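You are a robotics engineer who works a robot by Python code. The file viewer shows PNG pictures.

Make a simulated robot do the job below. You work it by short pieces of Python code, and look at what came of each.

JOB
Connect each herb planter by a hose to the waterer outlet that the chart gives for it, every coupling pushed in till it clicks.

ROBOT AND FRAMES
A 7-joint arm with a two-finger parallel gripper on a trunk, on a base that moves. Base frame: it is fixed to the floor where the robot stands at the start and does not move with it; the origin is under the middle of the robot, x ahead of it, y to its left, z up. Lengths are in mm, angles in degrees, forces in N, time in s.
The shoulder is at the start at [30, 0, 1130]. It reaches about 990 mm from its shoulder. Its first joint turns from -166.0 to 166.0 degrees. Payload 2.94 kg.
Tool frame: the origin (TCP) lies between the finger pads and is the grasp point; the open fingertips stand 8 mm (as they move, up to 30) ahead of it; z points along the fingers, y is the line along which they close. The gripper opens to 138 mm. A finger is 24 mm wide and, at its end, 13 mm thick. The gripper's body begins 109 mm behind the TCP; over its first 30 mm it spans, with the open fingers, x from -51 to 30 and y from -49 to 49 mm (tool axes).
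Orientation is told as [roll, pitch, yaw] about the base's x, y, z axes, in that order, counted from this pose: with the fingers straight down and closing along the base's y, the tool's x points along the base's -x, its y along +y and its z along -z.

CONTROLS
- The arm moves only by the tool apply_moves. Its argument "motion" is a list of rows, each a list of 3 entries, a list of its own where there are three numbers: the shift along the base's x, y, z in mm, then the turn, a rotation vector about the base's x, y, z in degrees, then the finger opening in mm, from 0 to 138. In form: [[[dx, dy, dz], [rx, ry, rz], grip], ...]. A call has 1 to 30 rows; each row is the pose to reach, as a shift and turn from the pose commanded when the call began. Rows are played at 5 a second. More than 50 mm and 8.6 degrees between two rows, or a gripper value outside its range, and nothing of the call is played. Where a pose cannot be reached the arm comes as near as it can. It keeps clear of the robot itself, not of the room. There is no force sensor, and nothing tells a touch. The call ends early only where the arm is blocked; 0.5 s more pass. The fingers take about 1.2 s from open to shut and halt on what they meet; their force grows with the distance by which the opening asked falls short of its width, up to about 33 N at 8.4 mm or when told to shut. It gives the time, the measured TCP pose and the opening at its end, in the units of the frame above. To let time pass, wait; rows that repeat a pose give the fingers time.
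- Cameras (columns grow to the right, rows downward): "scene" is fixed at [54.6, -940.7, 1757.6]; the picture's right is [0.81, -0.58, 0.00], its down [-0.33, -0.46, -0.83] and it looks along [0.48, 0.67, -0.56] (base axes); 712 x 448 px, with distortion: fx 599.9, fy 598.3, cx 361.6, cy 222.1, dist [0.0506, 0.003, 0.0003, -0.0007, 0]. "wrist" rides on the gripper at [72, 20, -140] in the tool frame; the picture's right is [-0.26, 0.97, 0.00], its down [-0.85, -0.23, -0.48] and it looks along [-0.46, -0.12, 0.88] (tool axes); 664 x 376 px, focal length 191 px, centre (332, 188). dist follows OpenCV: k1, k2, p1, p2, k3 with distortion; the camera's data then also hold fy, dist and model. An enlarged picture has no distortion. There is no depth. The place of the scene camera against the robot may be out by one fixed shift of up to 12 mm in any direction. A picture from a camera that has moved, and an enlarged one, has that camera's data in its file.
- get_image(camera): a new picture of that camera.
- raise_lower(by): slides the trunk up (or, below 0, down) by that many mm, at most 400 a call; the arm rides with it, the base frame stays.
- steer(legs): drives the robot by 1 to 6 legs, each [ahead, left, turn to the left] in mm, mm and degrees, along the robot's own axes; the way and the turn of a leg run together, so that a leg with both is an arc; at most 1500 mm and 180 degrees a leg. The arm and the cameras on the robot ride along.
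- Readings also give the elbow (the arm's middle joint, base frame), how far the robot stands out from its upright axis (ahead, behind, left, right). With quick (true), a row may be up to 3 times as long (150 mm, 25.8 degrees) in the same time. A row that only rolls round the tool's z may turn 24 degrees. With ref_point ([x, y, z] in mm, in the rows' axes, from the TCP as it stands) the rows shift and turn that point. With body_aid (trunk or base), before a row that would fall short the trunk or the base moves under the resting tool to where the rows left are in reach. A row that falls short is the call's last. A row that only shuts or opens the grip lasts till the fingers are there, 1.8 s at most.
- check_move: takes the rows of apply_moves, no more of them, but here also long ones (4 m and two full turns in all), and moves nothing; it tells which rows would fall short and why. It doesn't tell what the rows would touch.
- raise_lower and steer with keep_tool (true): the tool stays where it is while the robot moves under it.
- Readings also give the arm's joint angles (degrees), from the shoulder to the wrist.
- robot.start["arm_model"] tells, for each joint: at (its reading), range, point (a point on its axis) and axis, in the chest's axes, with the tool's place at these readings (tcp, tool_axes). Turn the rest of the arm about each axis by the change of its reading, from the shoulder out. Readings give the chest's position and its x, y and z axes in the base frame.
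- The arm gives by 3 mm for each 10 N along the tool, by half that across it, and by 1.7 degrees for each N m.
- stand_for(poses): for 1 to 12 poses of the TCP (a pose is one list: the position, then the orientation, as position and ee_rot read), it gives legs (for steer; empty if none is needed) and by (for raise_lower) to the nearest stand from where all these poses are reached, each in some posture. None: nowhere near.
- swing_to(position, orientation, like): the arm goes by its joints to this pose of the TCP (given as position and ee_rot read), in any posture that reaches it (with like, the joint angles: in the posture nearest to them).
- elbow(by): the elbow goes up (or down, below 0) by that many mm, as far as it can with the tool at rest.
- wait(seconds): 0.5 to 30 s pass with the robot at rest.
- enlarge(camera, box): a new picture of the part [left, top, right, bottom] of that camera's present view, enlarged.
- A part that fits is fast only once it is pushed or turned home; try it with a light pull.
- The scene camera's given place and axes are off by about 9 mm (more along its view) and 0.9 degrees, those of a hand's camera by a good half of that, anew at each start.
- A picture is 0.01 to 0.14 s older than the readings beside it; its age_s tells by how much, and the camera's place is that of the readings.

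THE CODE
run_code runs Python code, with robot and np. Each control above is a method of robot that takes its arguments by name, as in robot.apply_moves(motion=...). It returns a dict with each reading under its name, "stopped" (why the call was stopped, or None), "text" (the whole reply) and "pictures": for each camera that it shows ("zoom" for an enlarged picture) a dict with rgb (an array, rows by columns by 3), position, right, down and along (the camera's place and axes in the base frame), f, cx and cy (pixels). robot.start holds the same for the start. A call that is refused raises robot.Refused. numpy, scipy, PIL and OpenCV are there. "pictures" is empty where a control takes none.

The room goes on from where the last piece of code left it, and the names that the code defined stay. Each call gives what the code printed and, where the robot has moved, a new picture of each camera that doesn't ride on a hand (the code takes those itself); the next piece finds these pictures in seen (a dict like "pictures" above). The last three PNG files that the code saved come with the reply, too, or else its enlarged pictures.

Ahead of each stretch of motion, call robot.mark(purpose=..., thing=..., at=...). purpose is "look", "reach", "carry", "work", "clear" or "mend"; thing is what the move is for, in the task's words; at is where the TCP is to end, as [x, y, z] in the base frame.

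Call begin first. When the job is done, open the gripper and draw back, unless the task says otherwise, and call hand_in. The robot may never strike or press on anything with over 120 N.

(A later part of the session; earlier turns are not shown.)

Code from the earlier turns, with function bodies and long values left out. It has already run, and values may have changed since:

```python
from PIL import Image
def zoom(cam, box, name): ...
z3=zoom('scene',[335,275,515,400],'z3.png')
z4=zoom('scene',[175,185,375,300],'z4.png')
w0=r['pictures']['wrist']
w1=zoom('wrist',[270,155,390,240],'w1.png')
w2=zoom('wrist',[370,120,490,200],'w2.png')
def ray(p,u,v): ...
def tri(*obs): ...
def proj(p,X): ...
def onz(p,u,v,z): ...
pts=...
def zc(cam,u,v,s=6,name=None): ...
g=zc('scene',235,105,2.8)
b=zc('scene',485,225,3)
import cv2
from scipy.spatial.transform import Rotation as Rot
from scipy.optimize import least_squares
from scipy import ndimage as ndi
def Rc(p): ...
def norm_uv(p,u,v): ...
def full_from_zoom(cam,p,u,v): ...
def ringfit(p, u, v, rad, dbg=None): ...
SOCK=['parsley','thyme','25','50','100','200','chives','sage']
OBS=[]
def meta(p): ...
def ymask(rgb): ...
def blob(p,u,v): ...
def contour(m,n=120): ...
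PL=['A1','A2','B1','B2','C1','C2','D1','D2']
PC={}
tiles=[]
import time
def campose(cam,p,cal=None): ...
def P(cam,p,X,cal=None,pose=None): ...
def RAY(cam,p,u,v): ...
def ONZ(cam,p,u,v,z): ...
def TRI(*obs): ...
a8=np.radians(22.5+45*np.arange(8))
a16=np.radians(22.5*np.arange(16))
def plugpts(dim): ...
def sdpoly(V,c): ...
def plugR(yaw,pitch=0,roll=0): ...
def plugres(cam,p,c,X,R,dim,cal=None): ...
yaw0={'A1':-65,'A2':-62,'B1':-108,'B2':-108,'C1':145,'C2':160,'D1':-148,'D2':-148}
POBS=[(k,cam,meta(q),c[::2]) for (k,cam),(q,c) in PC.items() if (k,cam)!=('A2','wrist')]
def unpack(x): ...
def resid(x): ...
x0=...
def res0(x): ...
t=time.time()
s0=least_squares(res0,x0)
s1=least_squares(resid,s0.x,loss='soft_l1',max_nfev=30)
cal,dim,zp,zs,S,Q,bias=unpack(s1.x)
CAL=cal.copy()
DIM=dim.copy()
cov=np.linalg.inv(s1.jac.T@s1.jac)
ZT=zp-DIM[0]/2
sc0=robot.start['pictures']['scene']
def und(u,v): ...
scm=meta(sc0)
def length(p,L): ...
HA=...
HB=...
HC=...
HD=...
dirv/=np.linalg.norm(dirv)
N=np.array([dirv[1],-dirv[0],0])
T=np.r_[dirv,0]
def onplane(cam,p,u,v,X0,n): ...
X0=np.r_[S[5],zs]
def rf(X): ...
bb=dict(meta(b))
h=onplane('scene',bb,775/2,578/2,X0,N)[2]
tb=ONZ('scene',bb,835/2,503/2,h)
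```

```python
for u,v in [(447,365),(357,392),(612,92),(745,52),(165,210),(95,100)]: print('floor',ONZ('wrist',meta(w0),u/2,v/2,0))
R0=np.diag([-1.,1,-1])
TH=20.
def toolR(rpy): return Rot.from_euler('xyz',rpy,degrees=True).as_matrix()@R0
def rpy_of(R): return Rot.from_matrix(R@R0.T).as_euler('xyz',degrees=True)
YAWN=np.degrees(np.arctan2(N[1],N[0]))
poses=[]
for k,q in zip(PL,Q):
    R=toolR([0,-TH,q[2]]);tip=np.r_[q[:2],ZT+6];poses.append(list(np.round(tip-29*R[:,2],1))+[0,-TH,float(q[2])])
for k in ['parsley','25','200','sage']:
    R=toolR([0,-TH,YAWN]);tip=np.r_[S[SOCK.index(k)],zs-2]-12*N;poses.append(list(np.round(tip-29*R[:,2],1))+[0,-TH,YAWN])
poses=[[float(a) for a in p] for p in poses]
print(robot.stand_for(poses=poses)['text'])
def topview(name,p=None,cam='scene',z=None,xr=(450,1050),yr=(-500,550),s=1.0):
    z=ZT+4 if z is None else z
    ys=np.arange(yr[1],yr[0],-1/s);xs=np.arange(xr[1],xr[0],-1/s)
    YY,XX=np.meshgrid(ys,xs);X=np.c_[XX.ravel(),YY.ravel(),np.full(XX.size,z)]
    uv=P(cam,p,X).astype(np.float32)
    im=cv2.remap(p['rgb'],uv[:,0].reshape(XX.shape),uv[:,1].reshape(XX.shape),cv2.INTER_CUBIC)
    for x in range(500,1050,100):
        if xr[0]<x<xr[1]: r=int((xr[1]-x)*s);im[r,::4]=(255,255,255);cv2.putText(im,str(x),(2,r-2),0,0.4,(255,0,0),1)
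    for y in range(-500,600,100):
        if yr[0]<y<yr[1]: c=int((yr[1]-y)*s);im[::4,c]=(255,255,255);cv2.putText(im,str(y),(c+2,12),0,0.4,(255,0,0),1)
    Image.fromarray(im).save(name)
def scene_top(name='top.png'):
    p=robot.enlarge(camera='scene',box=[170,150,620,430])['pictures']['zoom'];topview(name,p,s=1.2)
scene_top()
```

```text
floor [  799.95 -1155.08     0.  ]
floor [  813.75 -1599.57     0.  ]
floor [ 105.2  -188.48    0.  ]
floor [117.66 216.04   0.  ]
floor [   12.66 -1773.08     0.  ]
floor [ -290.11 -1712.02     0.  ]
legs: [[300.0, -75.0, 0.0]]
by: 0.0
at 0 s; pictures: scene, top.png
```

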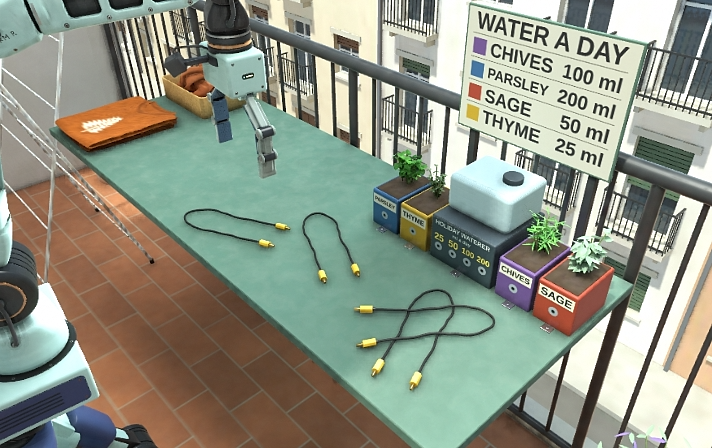

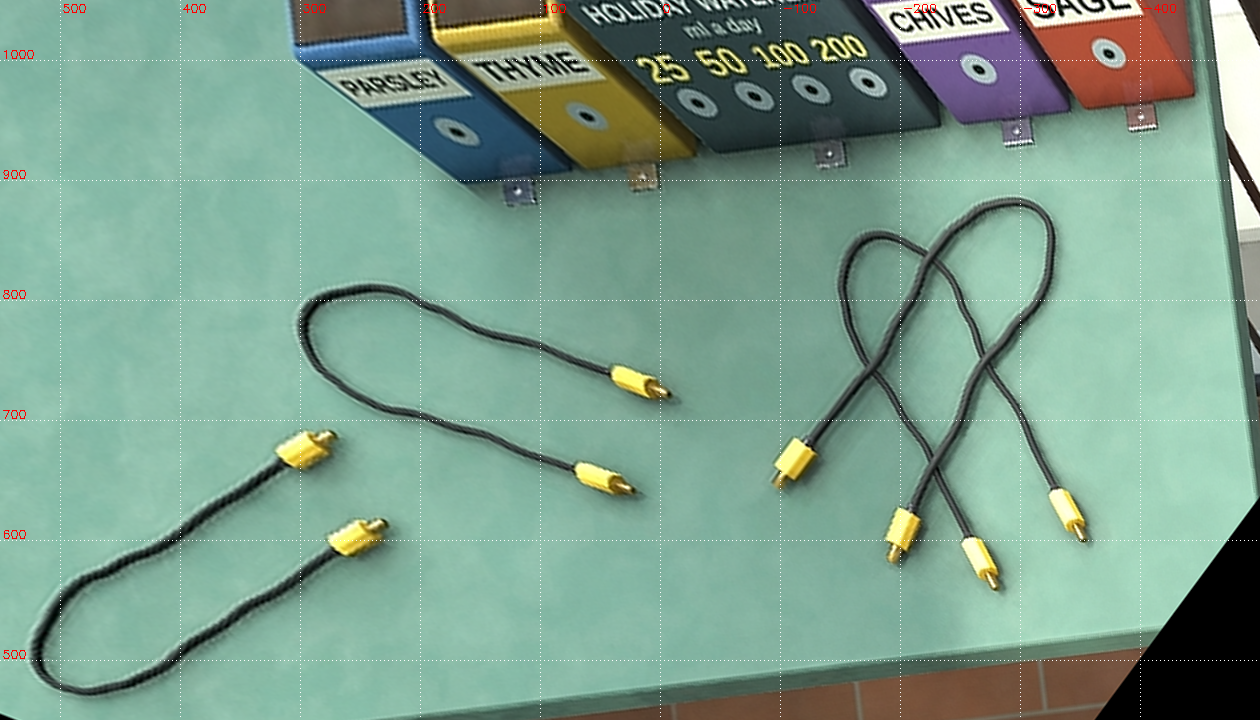

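```python
robot.mark(purpose='reach',thing='hose (top one of the crossed pair)',at=[647,-267,1286])
r=robot.steer(legs=[[230,-150,0]]);print(r['text']);LAST=r
def wpic(name=None,s=2):
    p=robot.get_image(camera='wrist')['pictures']['wrist']
    if name: Image.fromarray(p['rgb']).resize((664*s,376*s),Image.LANCZOS).save(name)
    return p
wa=wpic('w.png');print(meta(wa))
```

```text
time_s: 2.0
position: [644.9, -266.5, 1286.1]
ee_rot: [0.0, 0.0, -0.2]
opening: 138.2
joint angles: [9.7, 4.1, -7.7, 79.8, 0.6, 96.2, -17.3]
elbow: [315.6, -166.1, 1487.6]
trunk travel left (down, up): [-350.0, 104.0]
robot x, y, heading: [227.8, -149.5, -0.2]
stands out: [467.0, 283.0, 283.0, 283.0]
chest position: [227.9, -148.8, 1129.2]
chest axes: [[1.0, -0.0034, 0.0002], [0.0034, 1.0, -0.0003], [-0.0002, 0.0003, 1.0]]
{'position': array([ 572.2, -245.6, 1426.2]), 'right': array([ 0.27,  0.96, -0.  ]), 'down': array([ 0.85, -0.23,  0.48]), 'along': array([ 0.46, -0.13, -0.88]), 'f': 191.0, 'cx': 332.0, 'cy': 188.0, 'age_s': 0.086}
at 2 s; pictures: scene, w.png
```

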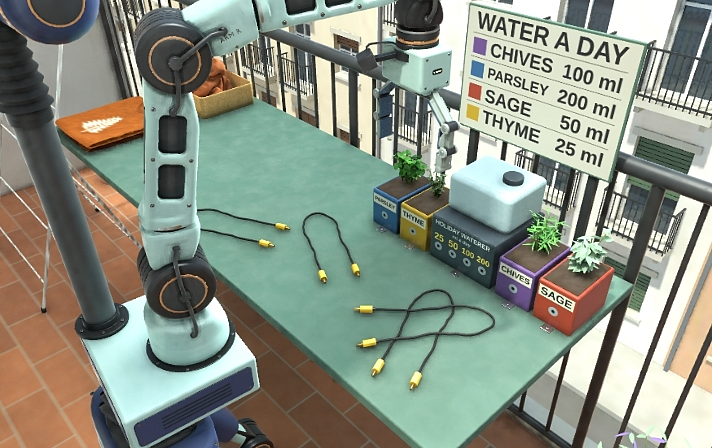

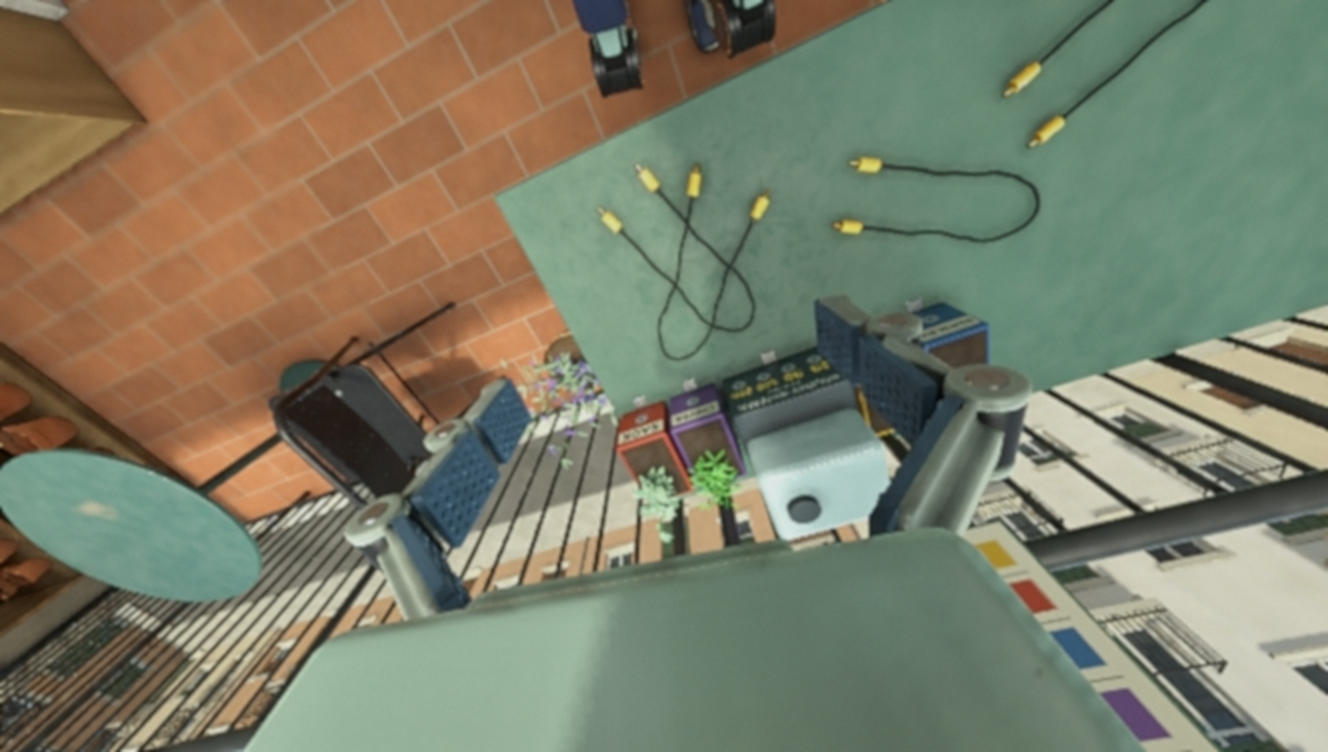

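```python
def zoom_at(cam,X,s=6,base=None):
    if cam=='wrist':
        base=base or meta(wpic());U,V=P(cam,base,X)[0]
    else:
        uv=P(cam,scm,X)[0];U,V=full_from_zoom('scene',scm,*uv)
    q=zc(cam,U,V,s);return q,P(cam,q,X)[0]
def tile(q,uv,h=80,out=320,marks=None,lines=None):
    k=out/(2*h);M=np.array([[k,0,-(uv[0]-h)*k+(k-1)/2],[0,k,-(uv[1]-h)*k+(k-1)/2]])
    im=cv2.warpAffine(q['rgb'],M,(out,out),flags=cv2.INTER_CUBIC)
    tf=lambda a:(np.atleast_2d(a)@M[:,:2].T+M[:,2])
    for pts_,col in (marks or []):
        for x,y in tf(pts_): cv2.circle(im,(int(round(x)),int(round(y))),1,col,-1)
    for pts_,col in (lines or []):
        cv2.polylines(im,[np.round(tf(pts_)*16).astype(np.int32)],True,col,1,cv2.LINE_AA,4)
    return im
def sheet(tiles,name,n=4):
    tiles=list(tiles)
    while len(tiles)%n: tiles.append(np.zeros_like(tiles[0]))
    Image.fromarray(np.vstack([np.hstack(tiles[i:i+n]) for i in range(0,len(tiles),n)])).save(name)
def sockX(k): return np.r_[S[SOCK.index(k)],zs]
def obs_sock(names,cam='wrist',add=True):
    base=meta(wpic()) if cam=='wrist' else None;tl=[];new=[]
    for k in names:
        X=sockX(k);d=np.linalg.norm(X-(base or scm)['position'])
        s=6 if cam=='scene' else float(np.clip(d/55,2,6))
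        q,uv=zoom_at(cam,X,s,base);rad=max(20,q['f']*14/d)
        r=ringfit(q,*uv,rad)
        if r is None: print(k,'none');tl.append(tile(q,uv,rad*1.5));continue
        print(k,uv,np.array(r),'err mm',(np.array(r[:2])-uv)*d/q['f'])
        new.append((cam,meta(q),k,r[0],r[1],max(0.4,q['f']*0.12/d)));tl.append(tile(q,uv,rad*1.5,marks=[(r[:2],(255,0,0)),(uv,(0,255,0))]))
    if add: OBS.extend(new)
    return tl
def obs_plug(names,cam='wrist',add=True):
    base=meta(wpic()) if cam=='wrist' else None;tl=[]
    for k in names:
        X=np.r_[Q[PL.index(k)][:2],zp];d=np.linalg.norm(X-(base or scm)['position'])
        s=6 if cam=='scene' else float(np.clip(d/70,2,6))
        q,uv=zoom_at(cam,X,s,base);c=contour(blob(q,*uv),60)
        if add: POBS.append((k,cam,meta(q),c))
        tl.append(tile(q,uv,q['f']*38/d,marks=[(c,(255,0,0)),(uv,(0,0,255))]))
    return tl
tl=obs_sock(['25','50','100','200','chives','sage'])+obs_plug(PL);sheet(tl,'t.png')
```

```text
25 [331.9  186.98] [332.06 182.13  64.34] err mm [ 0.1  -3.05]
50 [330.01 189.48] [330.12 184.73  62.8 ] err mm [ 0.07 -2.97]
100 [332.83 188.45] [332.92 183.73  60.09] err mm [ 0.06 -2.92]
200 [331.81 186.97] [331.31 182.25  56.8 ] err mm [-0.31 -2.92]
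chives [332.24 186.52] [331.79 181.81  52.7 ] err mm [-0.28 -2.95]
sage [333.93 185.98] [332.71 181.5   48.37] err mm [-0.79 -2.88]
at 2 s; pictures: t.png
```

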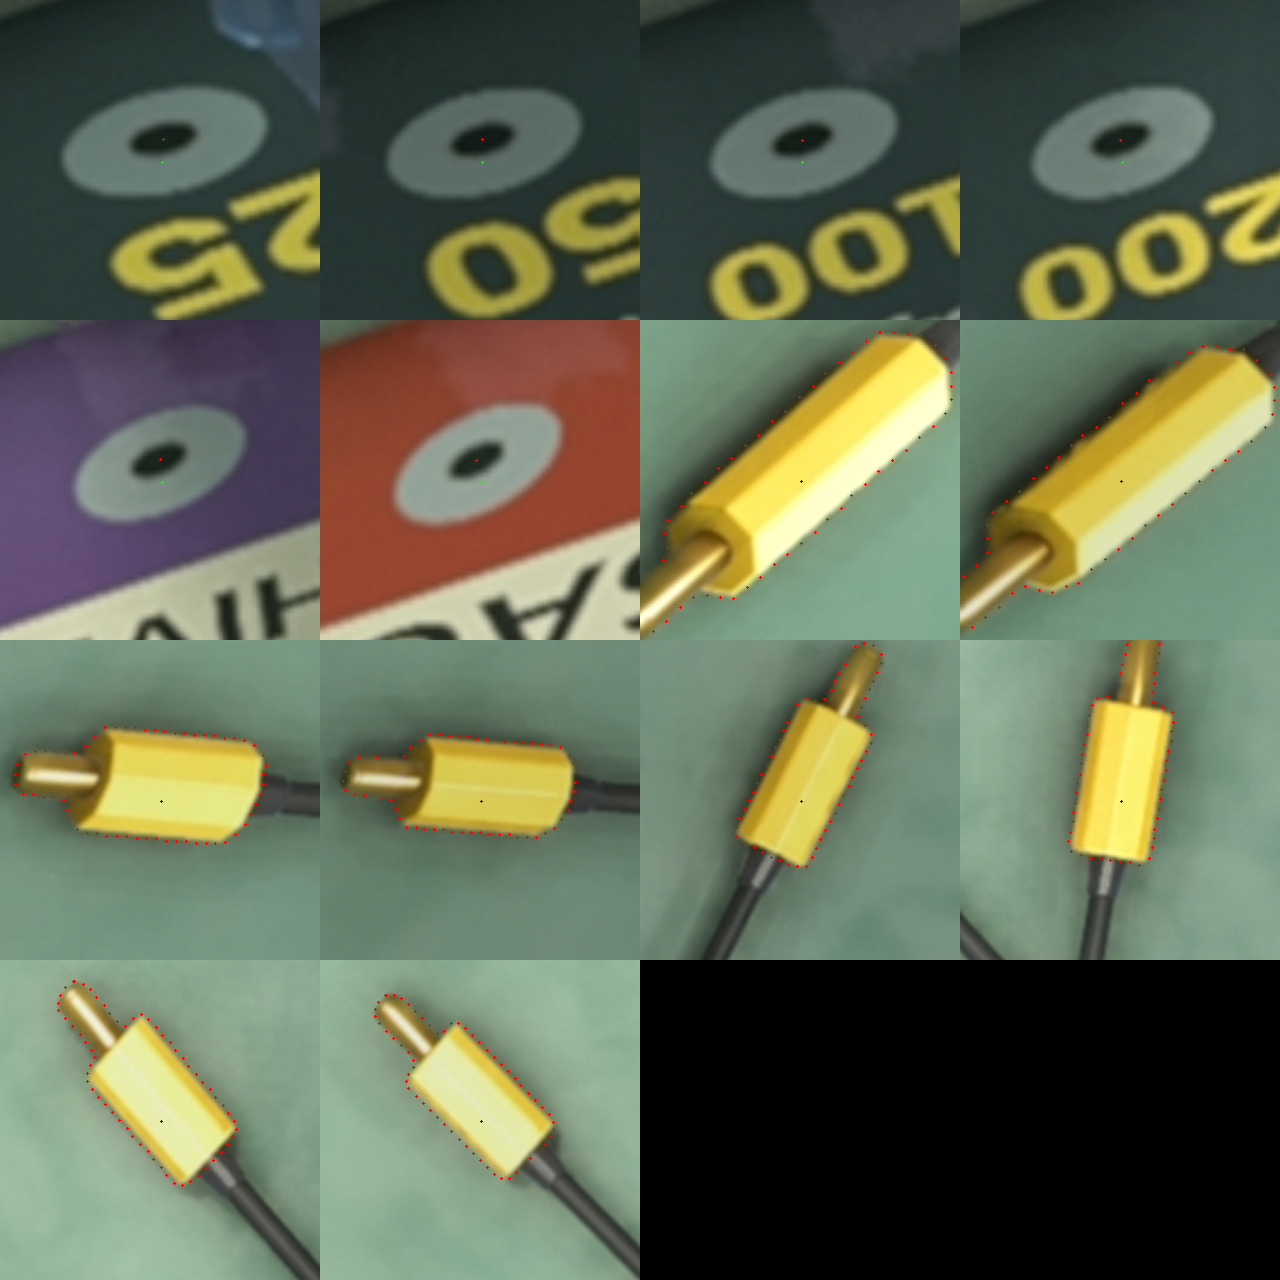

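```python
from scipy.sparse import lil_matrix
def vkey(p): return tuple(np.round(p['position'],1))
def BA(verbose=True,nfev=25):
    global CAL,DIM,zp,zs,S,Q,bias,ROLL,ZT,N,T,YAWN,VIEW
    views=sorted({vkey(o[1]) for o in OBS if o[0]=='wrist'}|{vkey(o[2]) for o in POBS if o[1]=='wrist'})
    nv=len(views)
    x0=np.r_[CAL,DIM,zp,zs,S.ravel(),Q.ravel(),bias,ROLL,np.array([VIEW.get(v,np.zeros(6)) for v in views]).ravel()]
    def calv(x,cam,p):
        c=x[:12].copy()
        if cam=='wrist': i=views.index(vkey(p));c[6:]+=x[61+6*i:67+6*i]
        return c
    def deps(cam,p):
        if cam=='scene': return list(range(6))
        i=views.index(vkey(p));return list(range(6,12))+list(range(61+6*i,67+6*i))
    blocks=[]
    blocks.append((lambda x:np.r_[x[:12]/np.array([7,7,7,.55,.55,.55,3,3,3,.3,.3,.3]),x[58:60]/0.5,x[61:]/np.tile([.3,.3,.3,.04,.04,.04],nv)],list(range(12))+[58,59]+list(range(61,len(x0)))))
    def rowline(x):
        s=x[18:34].reshape(8,2);d=s[0]-s[-1];d/=np.linalg.norm(d);return ((s-s[0])@np.array([d[1],-d[0]]))[1:-1]/0.1
    blocks.append((rowline,list(range(18,34))))
    for cam,p,k,u,v,s in OBS:
        j=18+2*SOCK.index(k)
        blocks.append((lambda x,cam=cam,p=p,j=j,u=u,v=v,s=s:(P(cam,p,np.r_[x[j:j+2],x[17]],calv(x,cam,p))[0]-[u,v])/s,deps(cam,p)+[17,j,j+1]))
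    for k,cam,p,c in POBS:
        j=34+3*PL.index(k);d=np.linalg.norm(np.r_[x0[j:j+2],zp]-p['position']);sg=max(2.0,0.6*p['f']/d)
        blocks.append((lambda x,cam=cam,p=p,j=j,c=c,sg=sg:(plugres(cam,p,c,np.r_[x[j:j+2],x[16]],plugR(x[j+2],0,x[60]),x[12:16],calv(x,cam,p))-x[58+int(cam=='wrist')])/sg,deps(cam,p)+[12,13,14,15,16,j,j+1,j+2,58+int(cam=='wrist'),60]))
    f=lambda x:np.concatenate([b(x) for b,_ in blocks])
    def J(x):
        out=[]
        for b,dp in blocks:
            r0=b(x);Jb=np.zeros((len(r0),len(x)))
            for j in dp:
                xx=x.copy();xx[j]+=1e-3;Jb[:,j]=(b(xx)-r0)/1e-3
            out.append(Jb)
        return np.vstack(out)
    s1=least_squares(f,x0,jac=J,loss='soft_l1',f_scale=2,max_nfev=nfev,x_scale='jac',ftol=1e-5);x=s1.x
    CAL,DIM,zp,zs,S,Q,bias=[np.array(a).copy() for a in unpack(x)];zp=float(zp);zs=float(zs);ROLL=x[60]
    VIEW={v:x[61+6*i:67+6*i].copy() for i,v in enumerate(views)}
    dirv=S[0]-S[-1];dirv/=np.linalg.norm(dirv);N=np.array([dirv[1],-dirv[0],0]);T=np.r_[dirv,0];YAWN=np.degrees(np.arctan2(N[1],N[0]))
    if verbose:
        print('cal',CAL,'\ndim',DIM,'zp',zp,'zs',zs,'bias',bias,'roll',ROLL,'cost',s1.cost,len(s1.fun),'yawN',YAWN);print(S.T);print(Q.T)
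        print('sd',np.sqrt(np.diag(np.linalg.inv(s1.jac.T@s1.jac)))[:20])
        for v in views: print(v,VIEW[v])
VIEW={};ROLL=20.
t=time.time();BA();print(time.time()-t)
```

```text
cal [  7.44   5.13 -15.74   0.04   0.73  -0.59  -1.15   0.07  -2.16  -0.03
   0.17   0.32] 
dim [14.86 27.9   6.27 13.58] zp 798.1601907735659 zs 834.2552420038037 bias [0.29 1.15] roll 21.095393441790875 cost 73.59203508576348 1456 yawN 6.684856859163843
[[ 897.75  909.8   920.03  925.28  930.54  935.81  946.03  958.08]
 [ 118.17   15.34  -71.92 -116.78 -161.7  -206.58 -293.76 -396.56]]
[[ 597.27  669.99  645.97  725.09  660.94  603.    579.34  618.72]
 [ 243.39  285.7    41.97   12.8  -118.63 -206.45 -269.09 -340.38]
 [ -59.56  -59.28 -110.37 -110.18  141.63  156.74 -152.2  -151.18]]
sd [3.37 3.34 3.7  0.04 0.09 0.13 2.88 2.86 3.16 0.07 0.08 0.11 0.22 0.2
 0.25 0.16 3.54 3.6  3.5  3.32]
(np.float64(343.9), np.float64(-95.7), np.float64(1426.0)) [-0.05 -0.05 -0.08  0.   -0.03  0.04]
(np.float64(572.2), np.float64(-245.6), np.float64(1426.2)) [ 0.04  0.05  0.06 -0.    0.03 -0.04]
6.553606033325195
at 2 s; pictures: none, as the robot has not moved
```

```python
from scipy.interpolate import PchipInterpolator
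CMD=dict(p=np.array(LAST['position'],float),e=np.array(LAST['ee_rot'],float),g=138.)
def plan(wps,start=None,vmax=42.,wmax=8.0,ease=True,nmin=1):
    st=start or CMD
    W=np.array([np.r_[st['p'],st['e'],st['g']]]+[np.r_[p,e,g] for p,e,g in wps],float)
    seg=[max(np.linalg.norm(b[:3]-a[:3])/vmax,np.linalg.norm(b[3:6]-a[3:6])/wmax,1e-3) for a,b in zip(W[:-1],W[1:])]
    t=np.r_[0,np.cumsum(seg)]
    f=PchipInterpolator(t,W) if len(W)>2 else (lambda s:W[0]+np.outer(np.atleast_1d(s)/t[-1],W[1]-W[0]))
    ss=np.linspace(0,t[-1],600);D=f(ss)
    c=np.r_[0,np.cumsum(np.maximum(np.maximum(np.linalg.norm(np.diff(D[:,:3],axis=0),axis=1)/vmax,np.linalg.norm(np.diff(D[:,3:6],axis=0),axis=1)/wmax),1e-9))]
    tot=c[-1]
    if ease and tot>1.2:
        n=max(int(np.ceil(tot+1.0)),nmin,3);w=np.ones(n);w[0]=w[-1]=0.5
    else:
        n=max(int(np.ceil(tot)),nmin,1);w=np.ones(n)
    u=np.cumsum(w)/w.sum()*tot
    out=f(np.interp(u,c,ss));out[-1]=W[-1]
    return out
def rows_of(path,st=None):
    st=st or CMD;Rs=toolR(st['e'])
    return [[[float(a) for a in np.round(q[:3]-st['p'],2)],[float(a) for a in np.round(np.degrees(Rot.from_matrix(toolR(q[3:6])@Rs.T).as_rotvec()),3)],float(np.clip(round(q[6],1),0,138))] for q in path]
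def play(path,quiet=False):
    global LAST
    path=np.array(path)
    for i in range(0,len(path),30):
        pp=path[i:i+30];r=robot.apply_moves(motion=rows_of(pp));LAST=r
        if r['stopped']: print('STOPPED',r['stopped']);print(r['text']);return r
        CMD.update(p=pp[-1,:3].copy(),e=pp[-1,3:6].copy(),g=float(pp[-1,6]))
    if not quiet:
        print('t',r['time_s'],'pos',r['position'],'rot',r['ee_rot'],'open',r['opening'],'| err',np.array(r['position'])-CMD['p'],np.array(r['ee_rot'])-((CMD['e']+180)%360-180),'| q',r['joint angles'],'elbow',r['elbow'],'chest',r['chest position'])
        extra=[l for l in r['text'].split('\n') if l.split(':')[0] not in robot.start]
        if extra: print(extra)
    return r
def check(path):
    path=np.array(path);k=int(np.ceil(len(path)/30));idx=list(range(len(path)-1,-1,-k))[::-1]
    print(robot.check_move(motion=rows_of(path[idx]))['text'])
def hv(yaw): return np.array([np.cos(np.radians(yaw)),np.sin(np.radians(yaw)),0])
TIP=29.
def grasp_pose(X,yaw,back=2.0,clear=1.5):
    e=np.array([0,-TH,yaw]);R=toolR(e)
    tip=np.r_[X[:2],ZT+clear+12*np.sin(np.radians(TH))]-back*hv(yaw)
    return tip-TIP*R[:,2],e
ZT=zp-7.7
q=Q[PL.index('C1')];gp,ge=grasp_pose(q,q[2]);print(gp,ge)
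path=plan([(gp+[0,0,70],ge,42)]);print(len(path));check(path)
ins=sockX('sage')-N*45-TIP*toolR([0,-TH,YAWN])[:,2]
st=dict(p=gp,e=ge,g=0)
p2=plan([(gp+[20,0,70],ge-[0,0,10],0),([800,-190,930],[0,-TH,50],0),(ins,[0,-TH,YAWN],0),(ins+N*35,[0,-TH,YAWN],0)],start=st)
check(np.vstack([path,[np.r_[gp,ge,42]],p2]))
```

```text
[ 670.28 -126.03  823.32] [  0.   -20.   141.63]
19
every row is in reach
every row is in reach
at 2 s; pictures: scene
```

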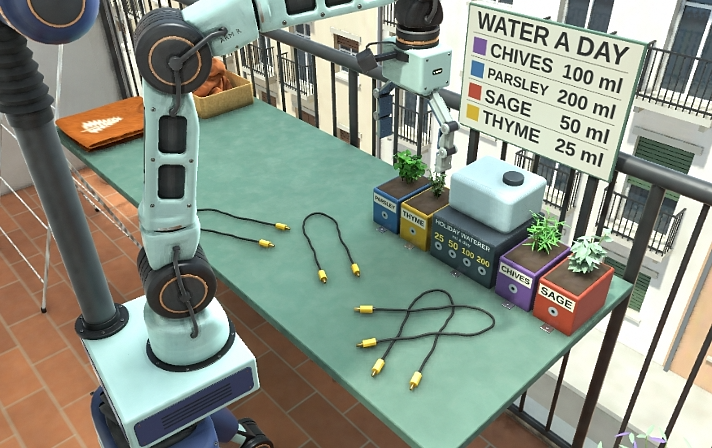

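```python
robot.mark(purpose='reach',thing='first coupling of the sage hose',at=[float(a) for a in gp])
path=plan([(gp+[0,0,55],ge,40)]);r=play(path)
wb=wpic('w.png')
q,uv=zoom_at('scene',gp+[0,0,30],5);Image.fromarray(q['rgb']).resize((1424,898),Image.LANCZOS).save('s.png');sq=q
```

```text
t 6.3 pos [670.6, -127.3, 878.1] rot [0.0, -19.8, 141.8] open 39.5 | err [ 0.32 -1.27 -0.22] [0.   0.2  0.17] | q [10.9, 38.1, 8.8, 105.3, 7.2, 53.6, -150.3] elbow [505.3, -192.9, 1388.9] chest [228.7, -149.4, 1130.3]
["joints allow a turn about the tool's z of: [360.0, -80.0]"]
at 6 s; pictures: scene, w.png, s.png
```

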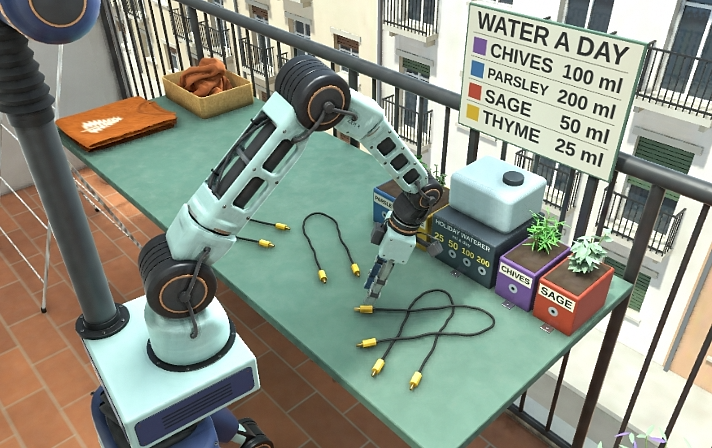

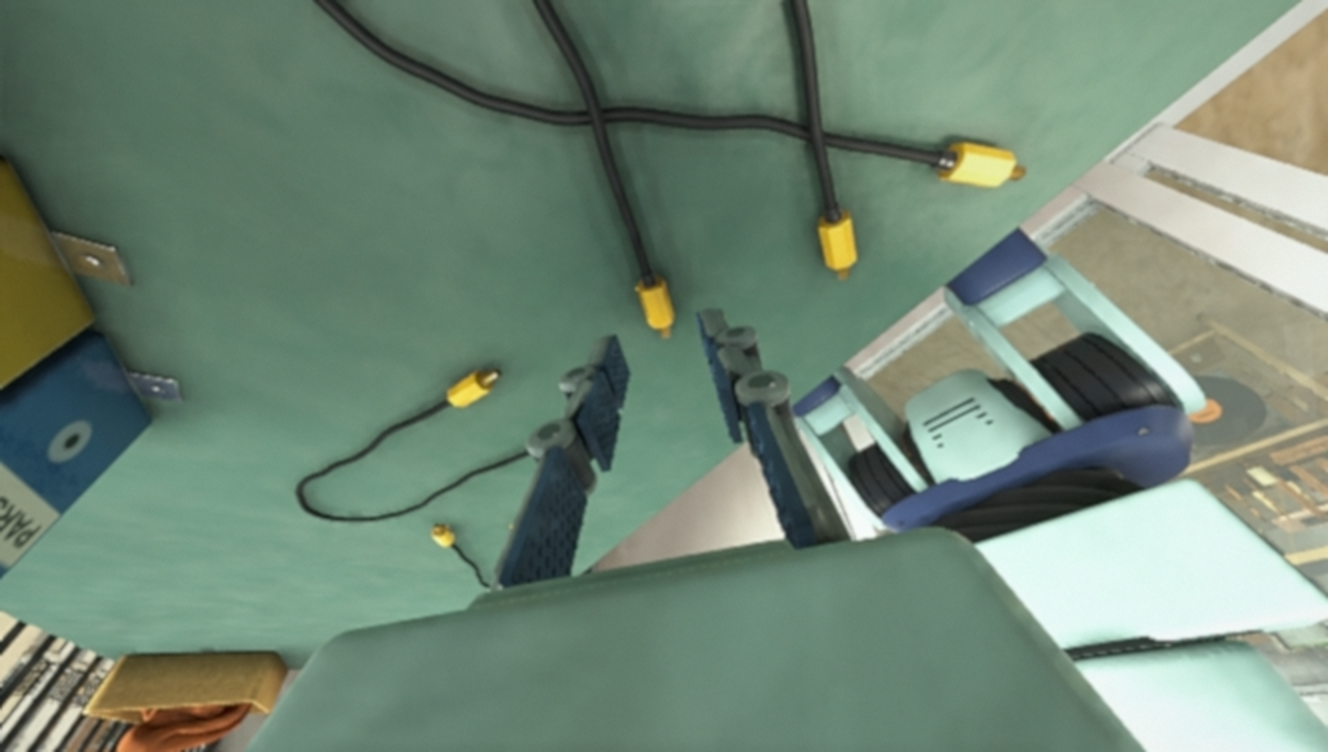

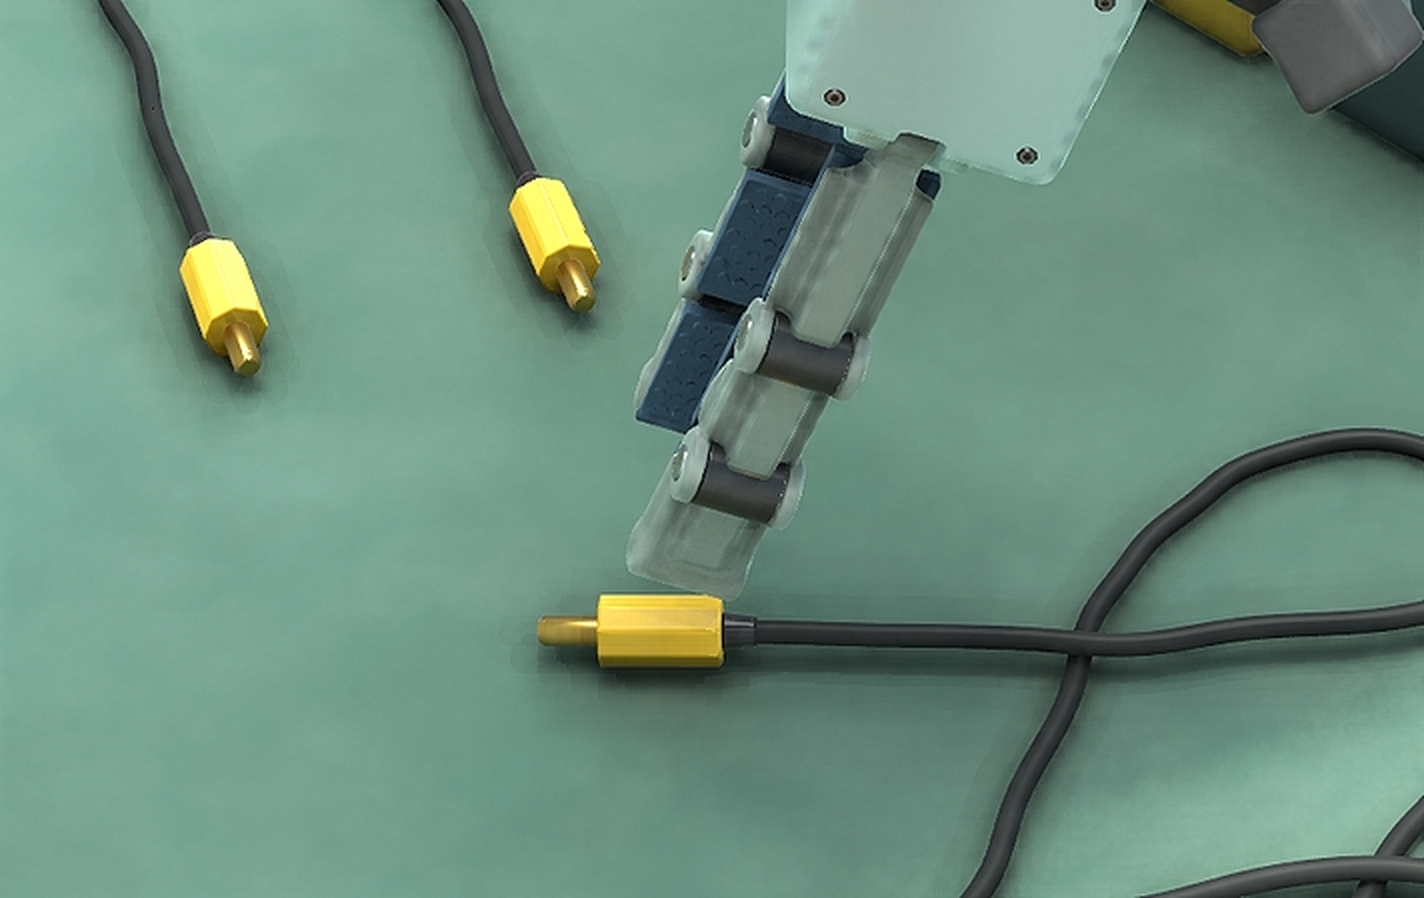

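```python
tl=obs_sock(['parsley'])+obs_plug(['C1','C2','D1','B2'])
BA()
fq=zc('wrist',332,175,5);Image.fromarray(fq['rgb']).resize((1328,752),Image.LANCZOS).save('f.png')
sheet(tl,'t.png',5)
Rt=toolR(LAST['ee_rot']);pt=np.array(LAST['position'])
print('cam in tool',Rt.T@(wb['position']-pt), Rt.T@Rc(wb))
print('cam in tool0',R0.T@(w0['position']-np.array(robot.start['position'])), R0.T@Rc(w0))
```

```text
parsley none
cal [  7.68   8.99 -16.28   0.04   0.57  -0.35   0.22  -2.62  -6.    -0.17
   0.25   0.12] 
dim [14.11 26.9   5.43 13.61] zp 803.6200127787954 zs 840.4712200428465 bias [1.4 1.9] roll 20.969027030172093 cost 401.42713114187825 1702 yawN 6.9375021255436
[[ 891.87  904.3   914.87  920.29  925.72  931.16  941.71  954.15]
 [ 120.14   17.92  -68.85 -113.46 -158.12 -202.75 -289.45 -391.7 ]]
[[ 592.61  664.9   641.95  720.95  657.3   599.93  576.82  616.32]
 [ 243.73  286.26   43.58   14.83 -116.03 -203.75 -266.56 -337.15]
 [ -59.17  -58.9  -110.1  -110.06  141.69  156.57 -152.18 -150.98]]
sd [2.45 1.73 4.28 0.04 0.1  0.13 0.69 2.53 3.17 0.09 0.09 0.11 0.15 0.16
 0.19 0.15 3.94 4.02 1.2  0.95]
(np.float64(343.9), np.float64(-95.7), np.float64(1426.0)) [-0.19  0.09  0.07 -0.01 -0.06  0.06]
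(np.float64(572.2), np.float64(-245.6), np.float64(1426.2)) [ 0.19  0.   -0.24  0.02  0.09 -0.02]
(np.float64(748.0), np.float64(-213.2), np.float64(984.6)) [ 0.01 -0.12  0.11 -0.02 -0.01 -0.03]
cam in tool [  71.13   19.64 -138.8 ] [[-0.26 -0.85 -0.46]
 [ 0.97 -0.23 -0.12]
 [-0.   -0.48  0.88]]
cam in tool0 [  72.8   21.1 -139.6] [[-0.26 -0.85 -0.46]
 [ 0.97 -0.23 -0.12]
 [ 0.   -0.48  0.88]]
at 6 s; pictures: f.png, t.png
```

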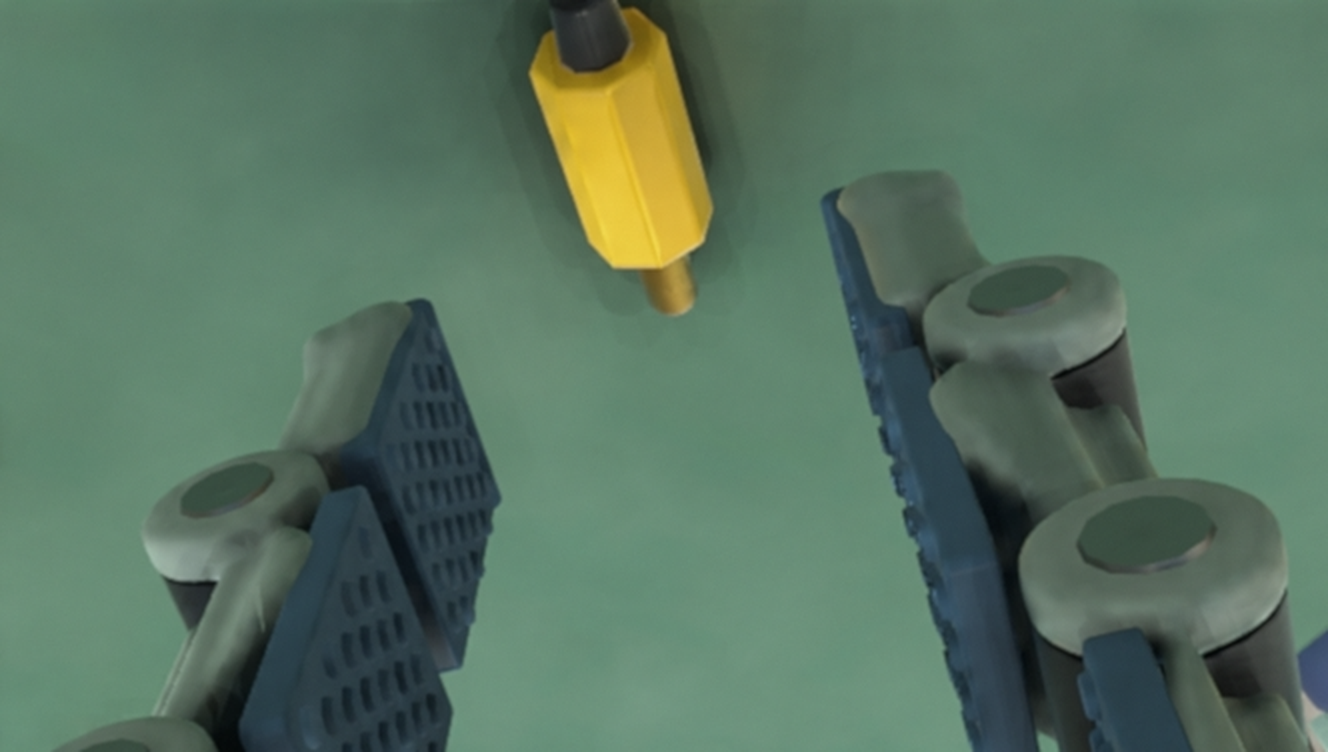

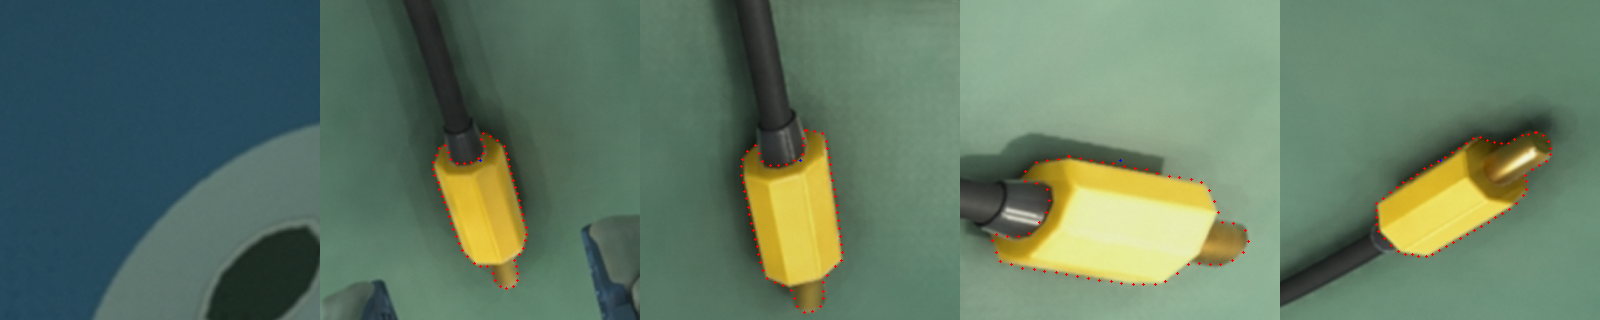

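```python
def bootpts(L): return np.vstack([np.c_[np.full(16,x),q*np.cos(a16),q*np.sin(a16)] for x,q in((-L/2,4.4),(-L/2-30,4.0))])
def dropboot(cam,p,c,X,R,mm=1.2):
    d=np.linalg.norm(X-p['position']);sd=sdpoly(P(cam,p,bootpts(DIM[1])@R.T+X),c)
    return c[sd>mm*p['f']/d]
POBS=[(k,cam,p,dropboot(cam,p,c,np.r_[Q[PL.index(k)][:2],zp],plugR(Q[PL.index(k)][2]))) for k,cam,p,c in POBS]
q,uv=zoom_at('wrist',sockX('parsley'),3);r=ringfit(q,*uv,50);print(uv,r)
OBS.append(('wrist',meta(q),'parsley',r[0],r[1],0.8))
BA()
def resrep():
    for cam,p,k,u,v,s in OBS: print(cam,k,P(cam,p,sockX(k))[0]-[u,v],end=' | ')
    print()
    for k,cam,p,c in POBS:
        r=plugres(cam,p,c,np.r_[Q[PL.index(k)][:2],zp],plugR(Q[PL.index(k)][2],0,ROLL),DIM)-bias[int(cam=='wrist')];print(k,cam,len(c),round(r.mean(),2),round(r.std(),2),end=' | ')
resrep()
```

```text
[108.12 187.89] (np.float64(107.48858654190846), np.float64(188.23039237653754), np.float64(286.07159606457355))
cal [  4.44   9.6  -16.43   0.07   0.58  -0.54   0.28  -2.5   -6.11  -0.11
   0.2    0.31] 
dim [14.79 27.42  6.14 13.59] zp 802.7643061690304 zs 839.5893456155972 bias [0.4  1.17] roll 21.094592023233208 cost 82.58824271010286 1518 yawN 6.729742939299361
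[[ 893.07  905.16  915.43  920.7   925.97  931.26  941.5   953.58]
 [ 119.77   17.3   -69.67 -114.35 -159.09 -203.79 -290.63 -393.03]]
[[ 593.93  666.42  642.56  721.52  657.39  599.64  576.13  615.46]
 [ 244.38  286.78   43.79   14.88 -116.07 -203.9  -266.46 -337.41]
 [ -59.42  -59.19 -110.33 -110.22  141.49  156.09 -152.19 -151.11]]
sd [2.08 1.63 4.25 0.04 0.07 0.12 0.6  2.52 3.14 0.07 0.08 0.1  0.15 0.18
 0.19 0.14 3.93 3.95 1.09 0.93]
(np.float64(343.9), np.float64(-95.7), np.float64(1426.0)) [-0.1   0.08 -0.01 -0.01 -0.04  0.04]
(np.float64(572.2), np.float64(-245.6), np.float64(1426.2)) [ 0.1  -0.02 -0.1   0.01  0.05 -0.05]
(np.float64(748.0), np.float64(-213.2), np.float64(984.6)) [ 0.   -0.08  0.07 -0.   -0.01  0.01]
scene parsley [-0.08  0.24] | wrist parsley [-0.94  0.69] | scene thyme [ 0.   -0.02] | wrist thyme [-1.09  0.58] | scene 25 [-0.05  0.25] | wrist 25 [-1.14  0.52] | scene 50 [-0.05  0.07] | wrist 50 [-1.15  0.63] | scene 100 [-0.01 -0.14] | wrist 100 [-1.14  0.48] | scene 200 [0.07 0.11] | wrist 200 [-1.21  0.39] | scene chives [-0.05 -0.17] | wrist chives [-1.1   0.34] | scene sage [ 0.1  -0.27] | wrist sage [-1.29  0.29] | wrist 25 [ 1.51 -0.62] | wrist 50 [ 1.41 -0.57] | wrist 100 [ 1.29 -0.52] | wrist 200 [ 1.44 -0.5 ] | wrist chives [ 1.12 -0.34] | wrist sage [ 1.25 -0.36] | wrist parsley [-0.15 -0.66] | 
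A1 scene 54 -0.42 0.69 | A1 wrist 55 -0.32 0.79 | A2 scene 53 -0.78 0.94 | B1 scene 52 0.18 0.44 | B1 wrist 54 0.12 1.02 | B2 scene 51 0.33 0.37 | B2 wrist 54 -0.1 0.77 | C1 scene 54 0.07 0.73 | C1 wrist 53 0.11 0.53 | C2 scene 53 0.05 0.89 | C2 wrist 53 0.05 0.64 | D1 scene 52 0.34 0.52 | D1 wrist 54 0.03 1.11 | D2 scene 53 0.31 0.46 | D2 wrist 55 -0.15 0.85 | A1 wrist 55 0.21 1.17 | A2 wrist 55 -0.23 1.17 | B1 wrist 54 0.16 1.47 | B2 wrist 53 0.17 1.06 | C1 wrist 55 0.18 1.0 | C2 wrist 55 0.21 0.9 | D1 wrist 55 0.44 0.68 | D2 wrist 55 0.37 0.74 | C1 wrist 47 -0.17 0.78 | C2 wrist 48 -0.3 0.97 | D1 wrist 49 0.05 0.49 | B2 wrist 53 -0.14 0.57 |
at 6 s; pictures: 084_zoom.png
```

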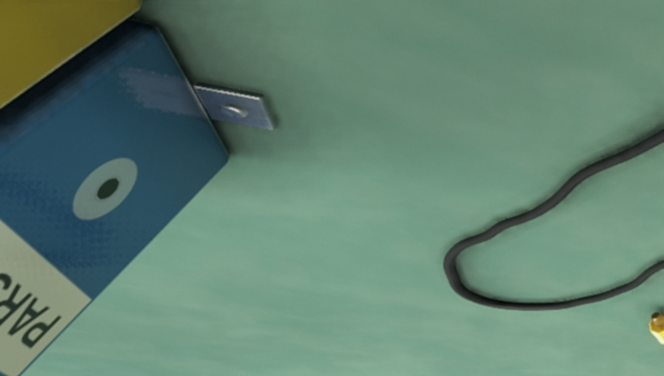

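```python
MOUNT=np.array([72.4,19.6,-140.]);RM=R0.T@Rc(w0)
def toolpose(wp):
    R=Rc(wp)@RM.T;return np.array(wp['position'])-R@MOUNT,R
def gtile(q,uv,h=16,out=320):
    im=tile(q,np.array(uv,float),h,out);c=out//2
    im[c,::6]=(255,0,0);im[::6,c]=(255,0,0);return im
cands=[(g,(622/2,660/2)),(g,(694/2,641/2)),(w2,(224,143)),(w2,(233,259)),(sq,(637/2,418/2)),(sq,(688/2,432/2)),(fq,(427/2,300/2)),(fq,(500/2,497/2)),(fq,(823/2,197/2)),(w1,(49,241)),(w1,(2,152))]
sheet([gtile(q,uv) for q,uv in cands],'t.png')
def intool(cam,p,u,v,wp,y):
    t,R=toolpose(wp);X=onplane(cam,p,u,v,t+R[:,1]*y,R[:,1]);return R.T@(X-t)
print(intool('scene',g,311,330,w0,69.1),intool('scene',g,347,320.5,w0,69.1),intool('wrist',w2,224,143,w0,69.1),intool('wrist',w2,233,259,w0,69.1))
print(intool('wrist',w1,49,241,w0,-69.1),intool('wrist',w1,2,152,w0,-69.1))
print(intool('scene',sq,318.5,209,wb,-19.75),intool('scene',sq,344,216,wb,-19.75),intool('wrist',fq,213.5,150,wb,-19.75),intool('wrist',fq,250,248.5,wb,-19.75))
print(toolpose(wb)[0],rpy_of(toolpose(wb)[1]),CMD)
```

```text
[13.69 69.1  11.36] [-10.12  69.1   12.23] [14.22 69.1   8.98] [-9.37 69.1   9.7 ]
[-10.19 -69.1   10.95] [ 13.16 -69.1   11.12]
[-10.22 -19.75  32.87] [  1.97 -19.75  32.62] [ 13.66 -19.75  31.35] [-10.05 -19.75  32.31]
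[ 669.04 -126.24  877.69] [  0.02 -19.95 141.83] {'p': array([ 670.28, -126.03,  878.32]), 'e': array([  0.  , -20.  , 141.63]), 'g': 40.0}
at 6 s; pictures: t.png
```

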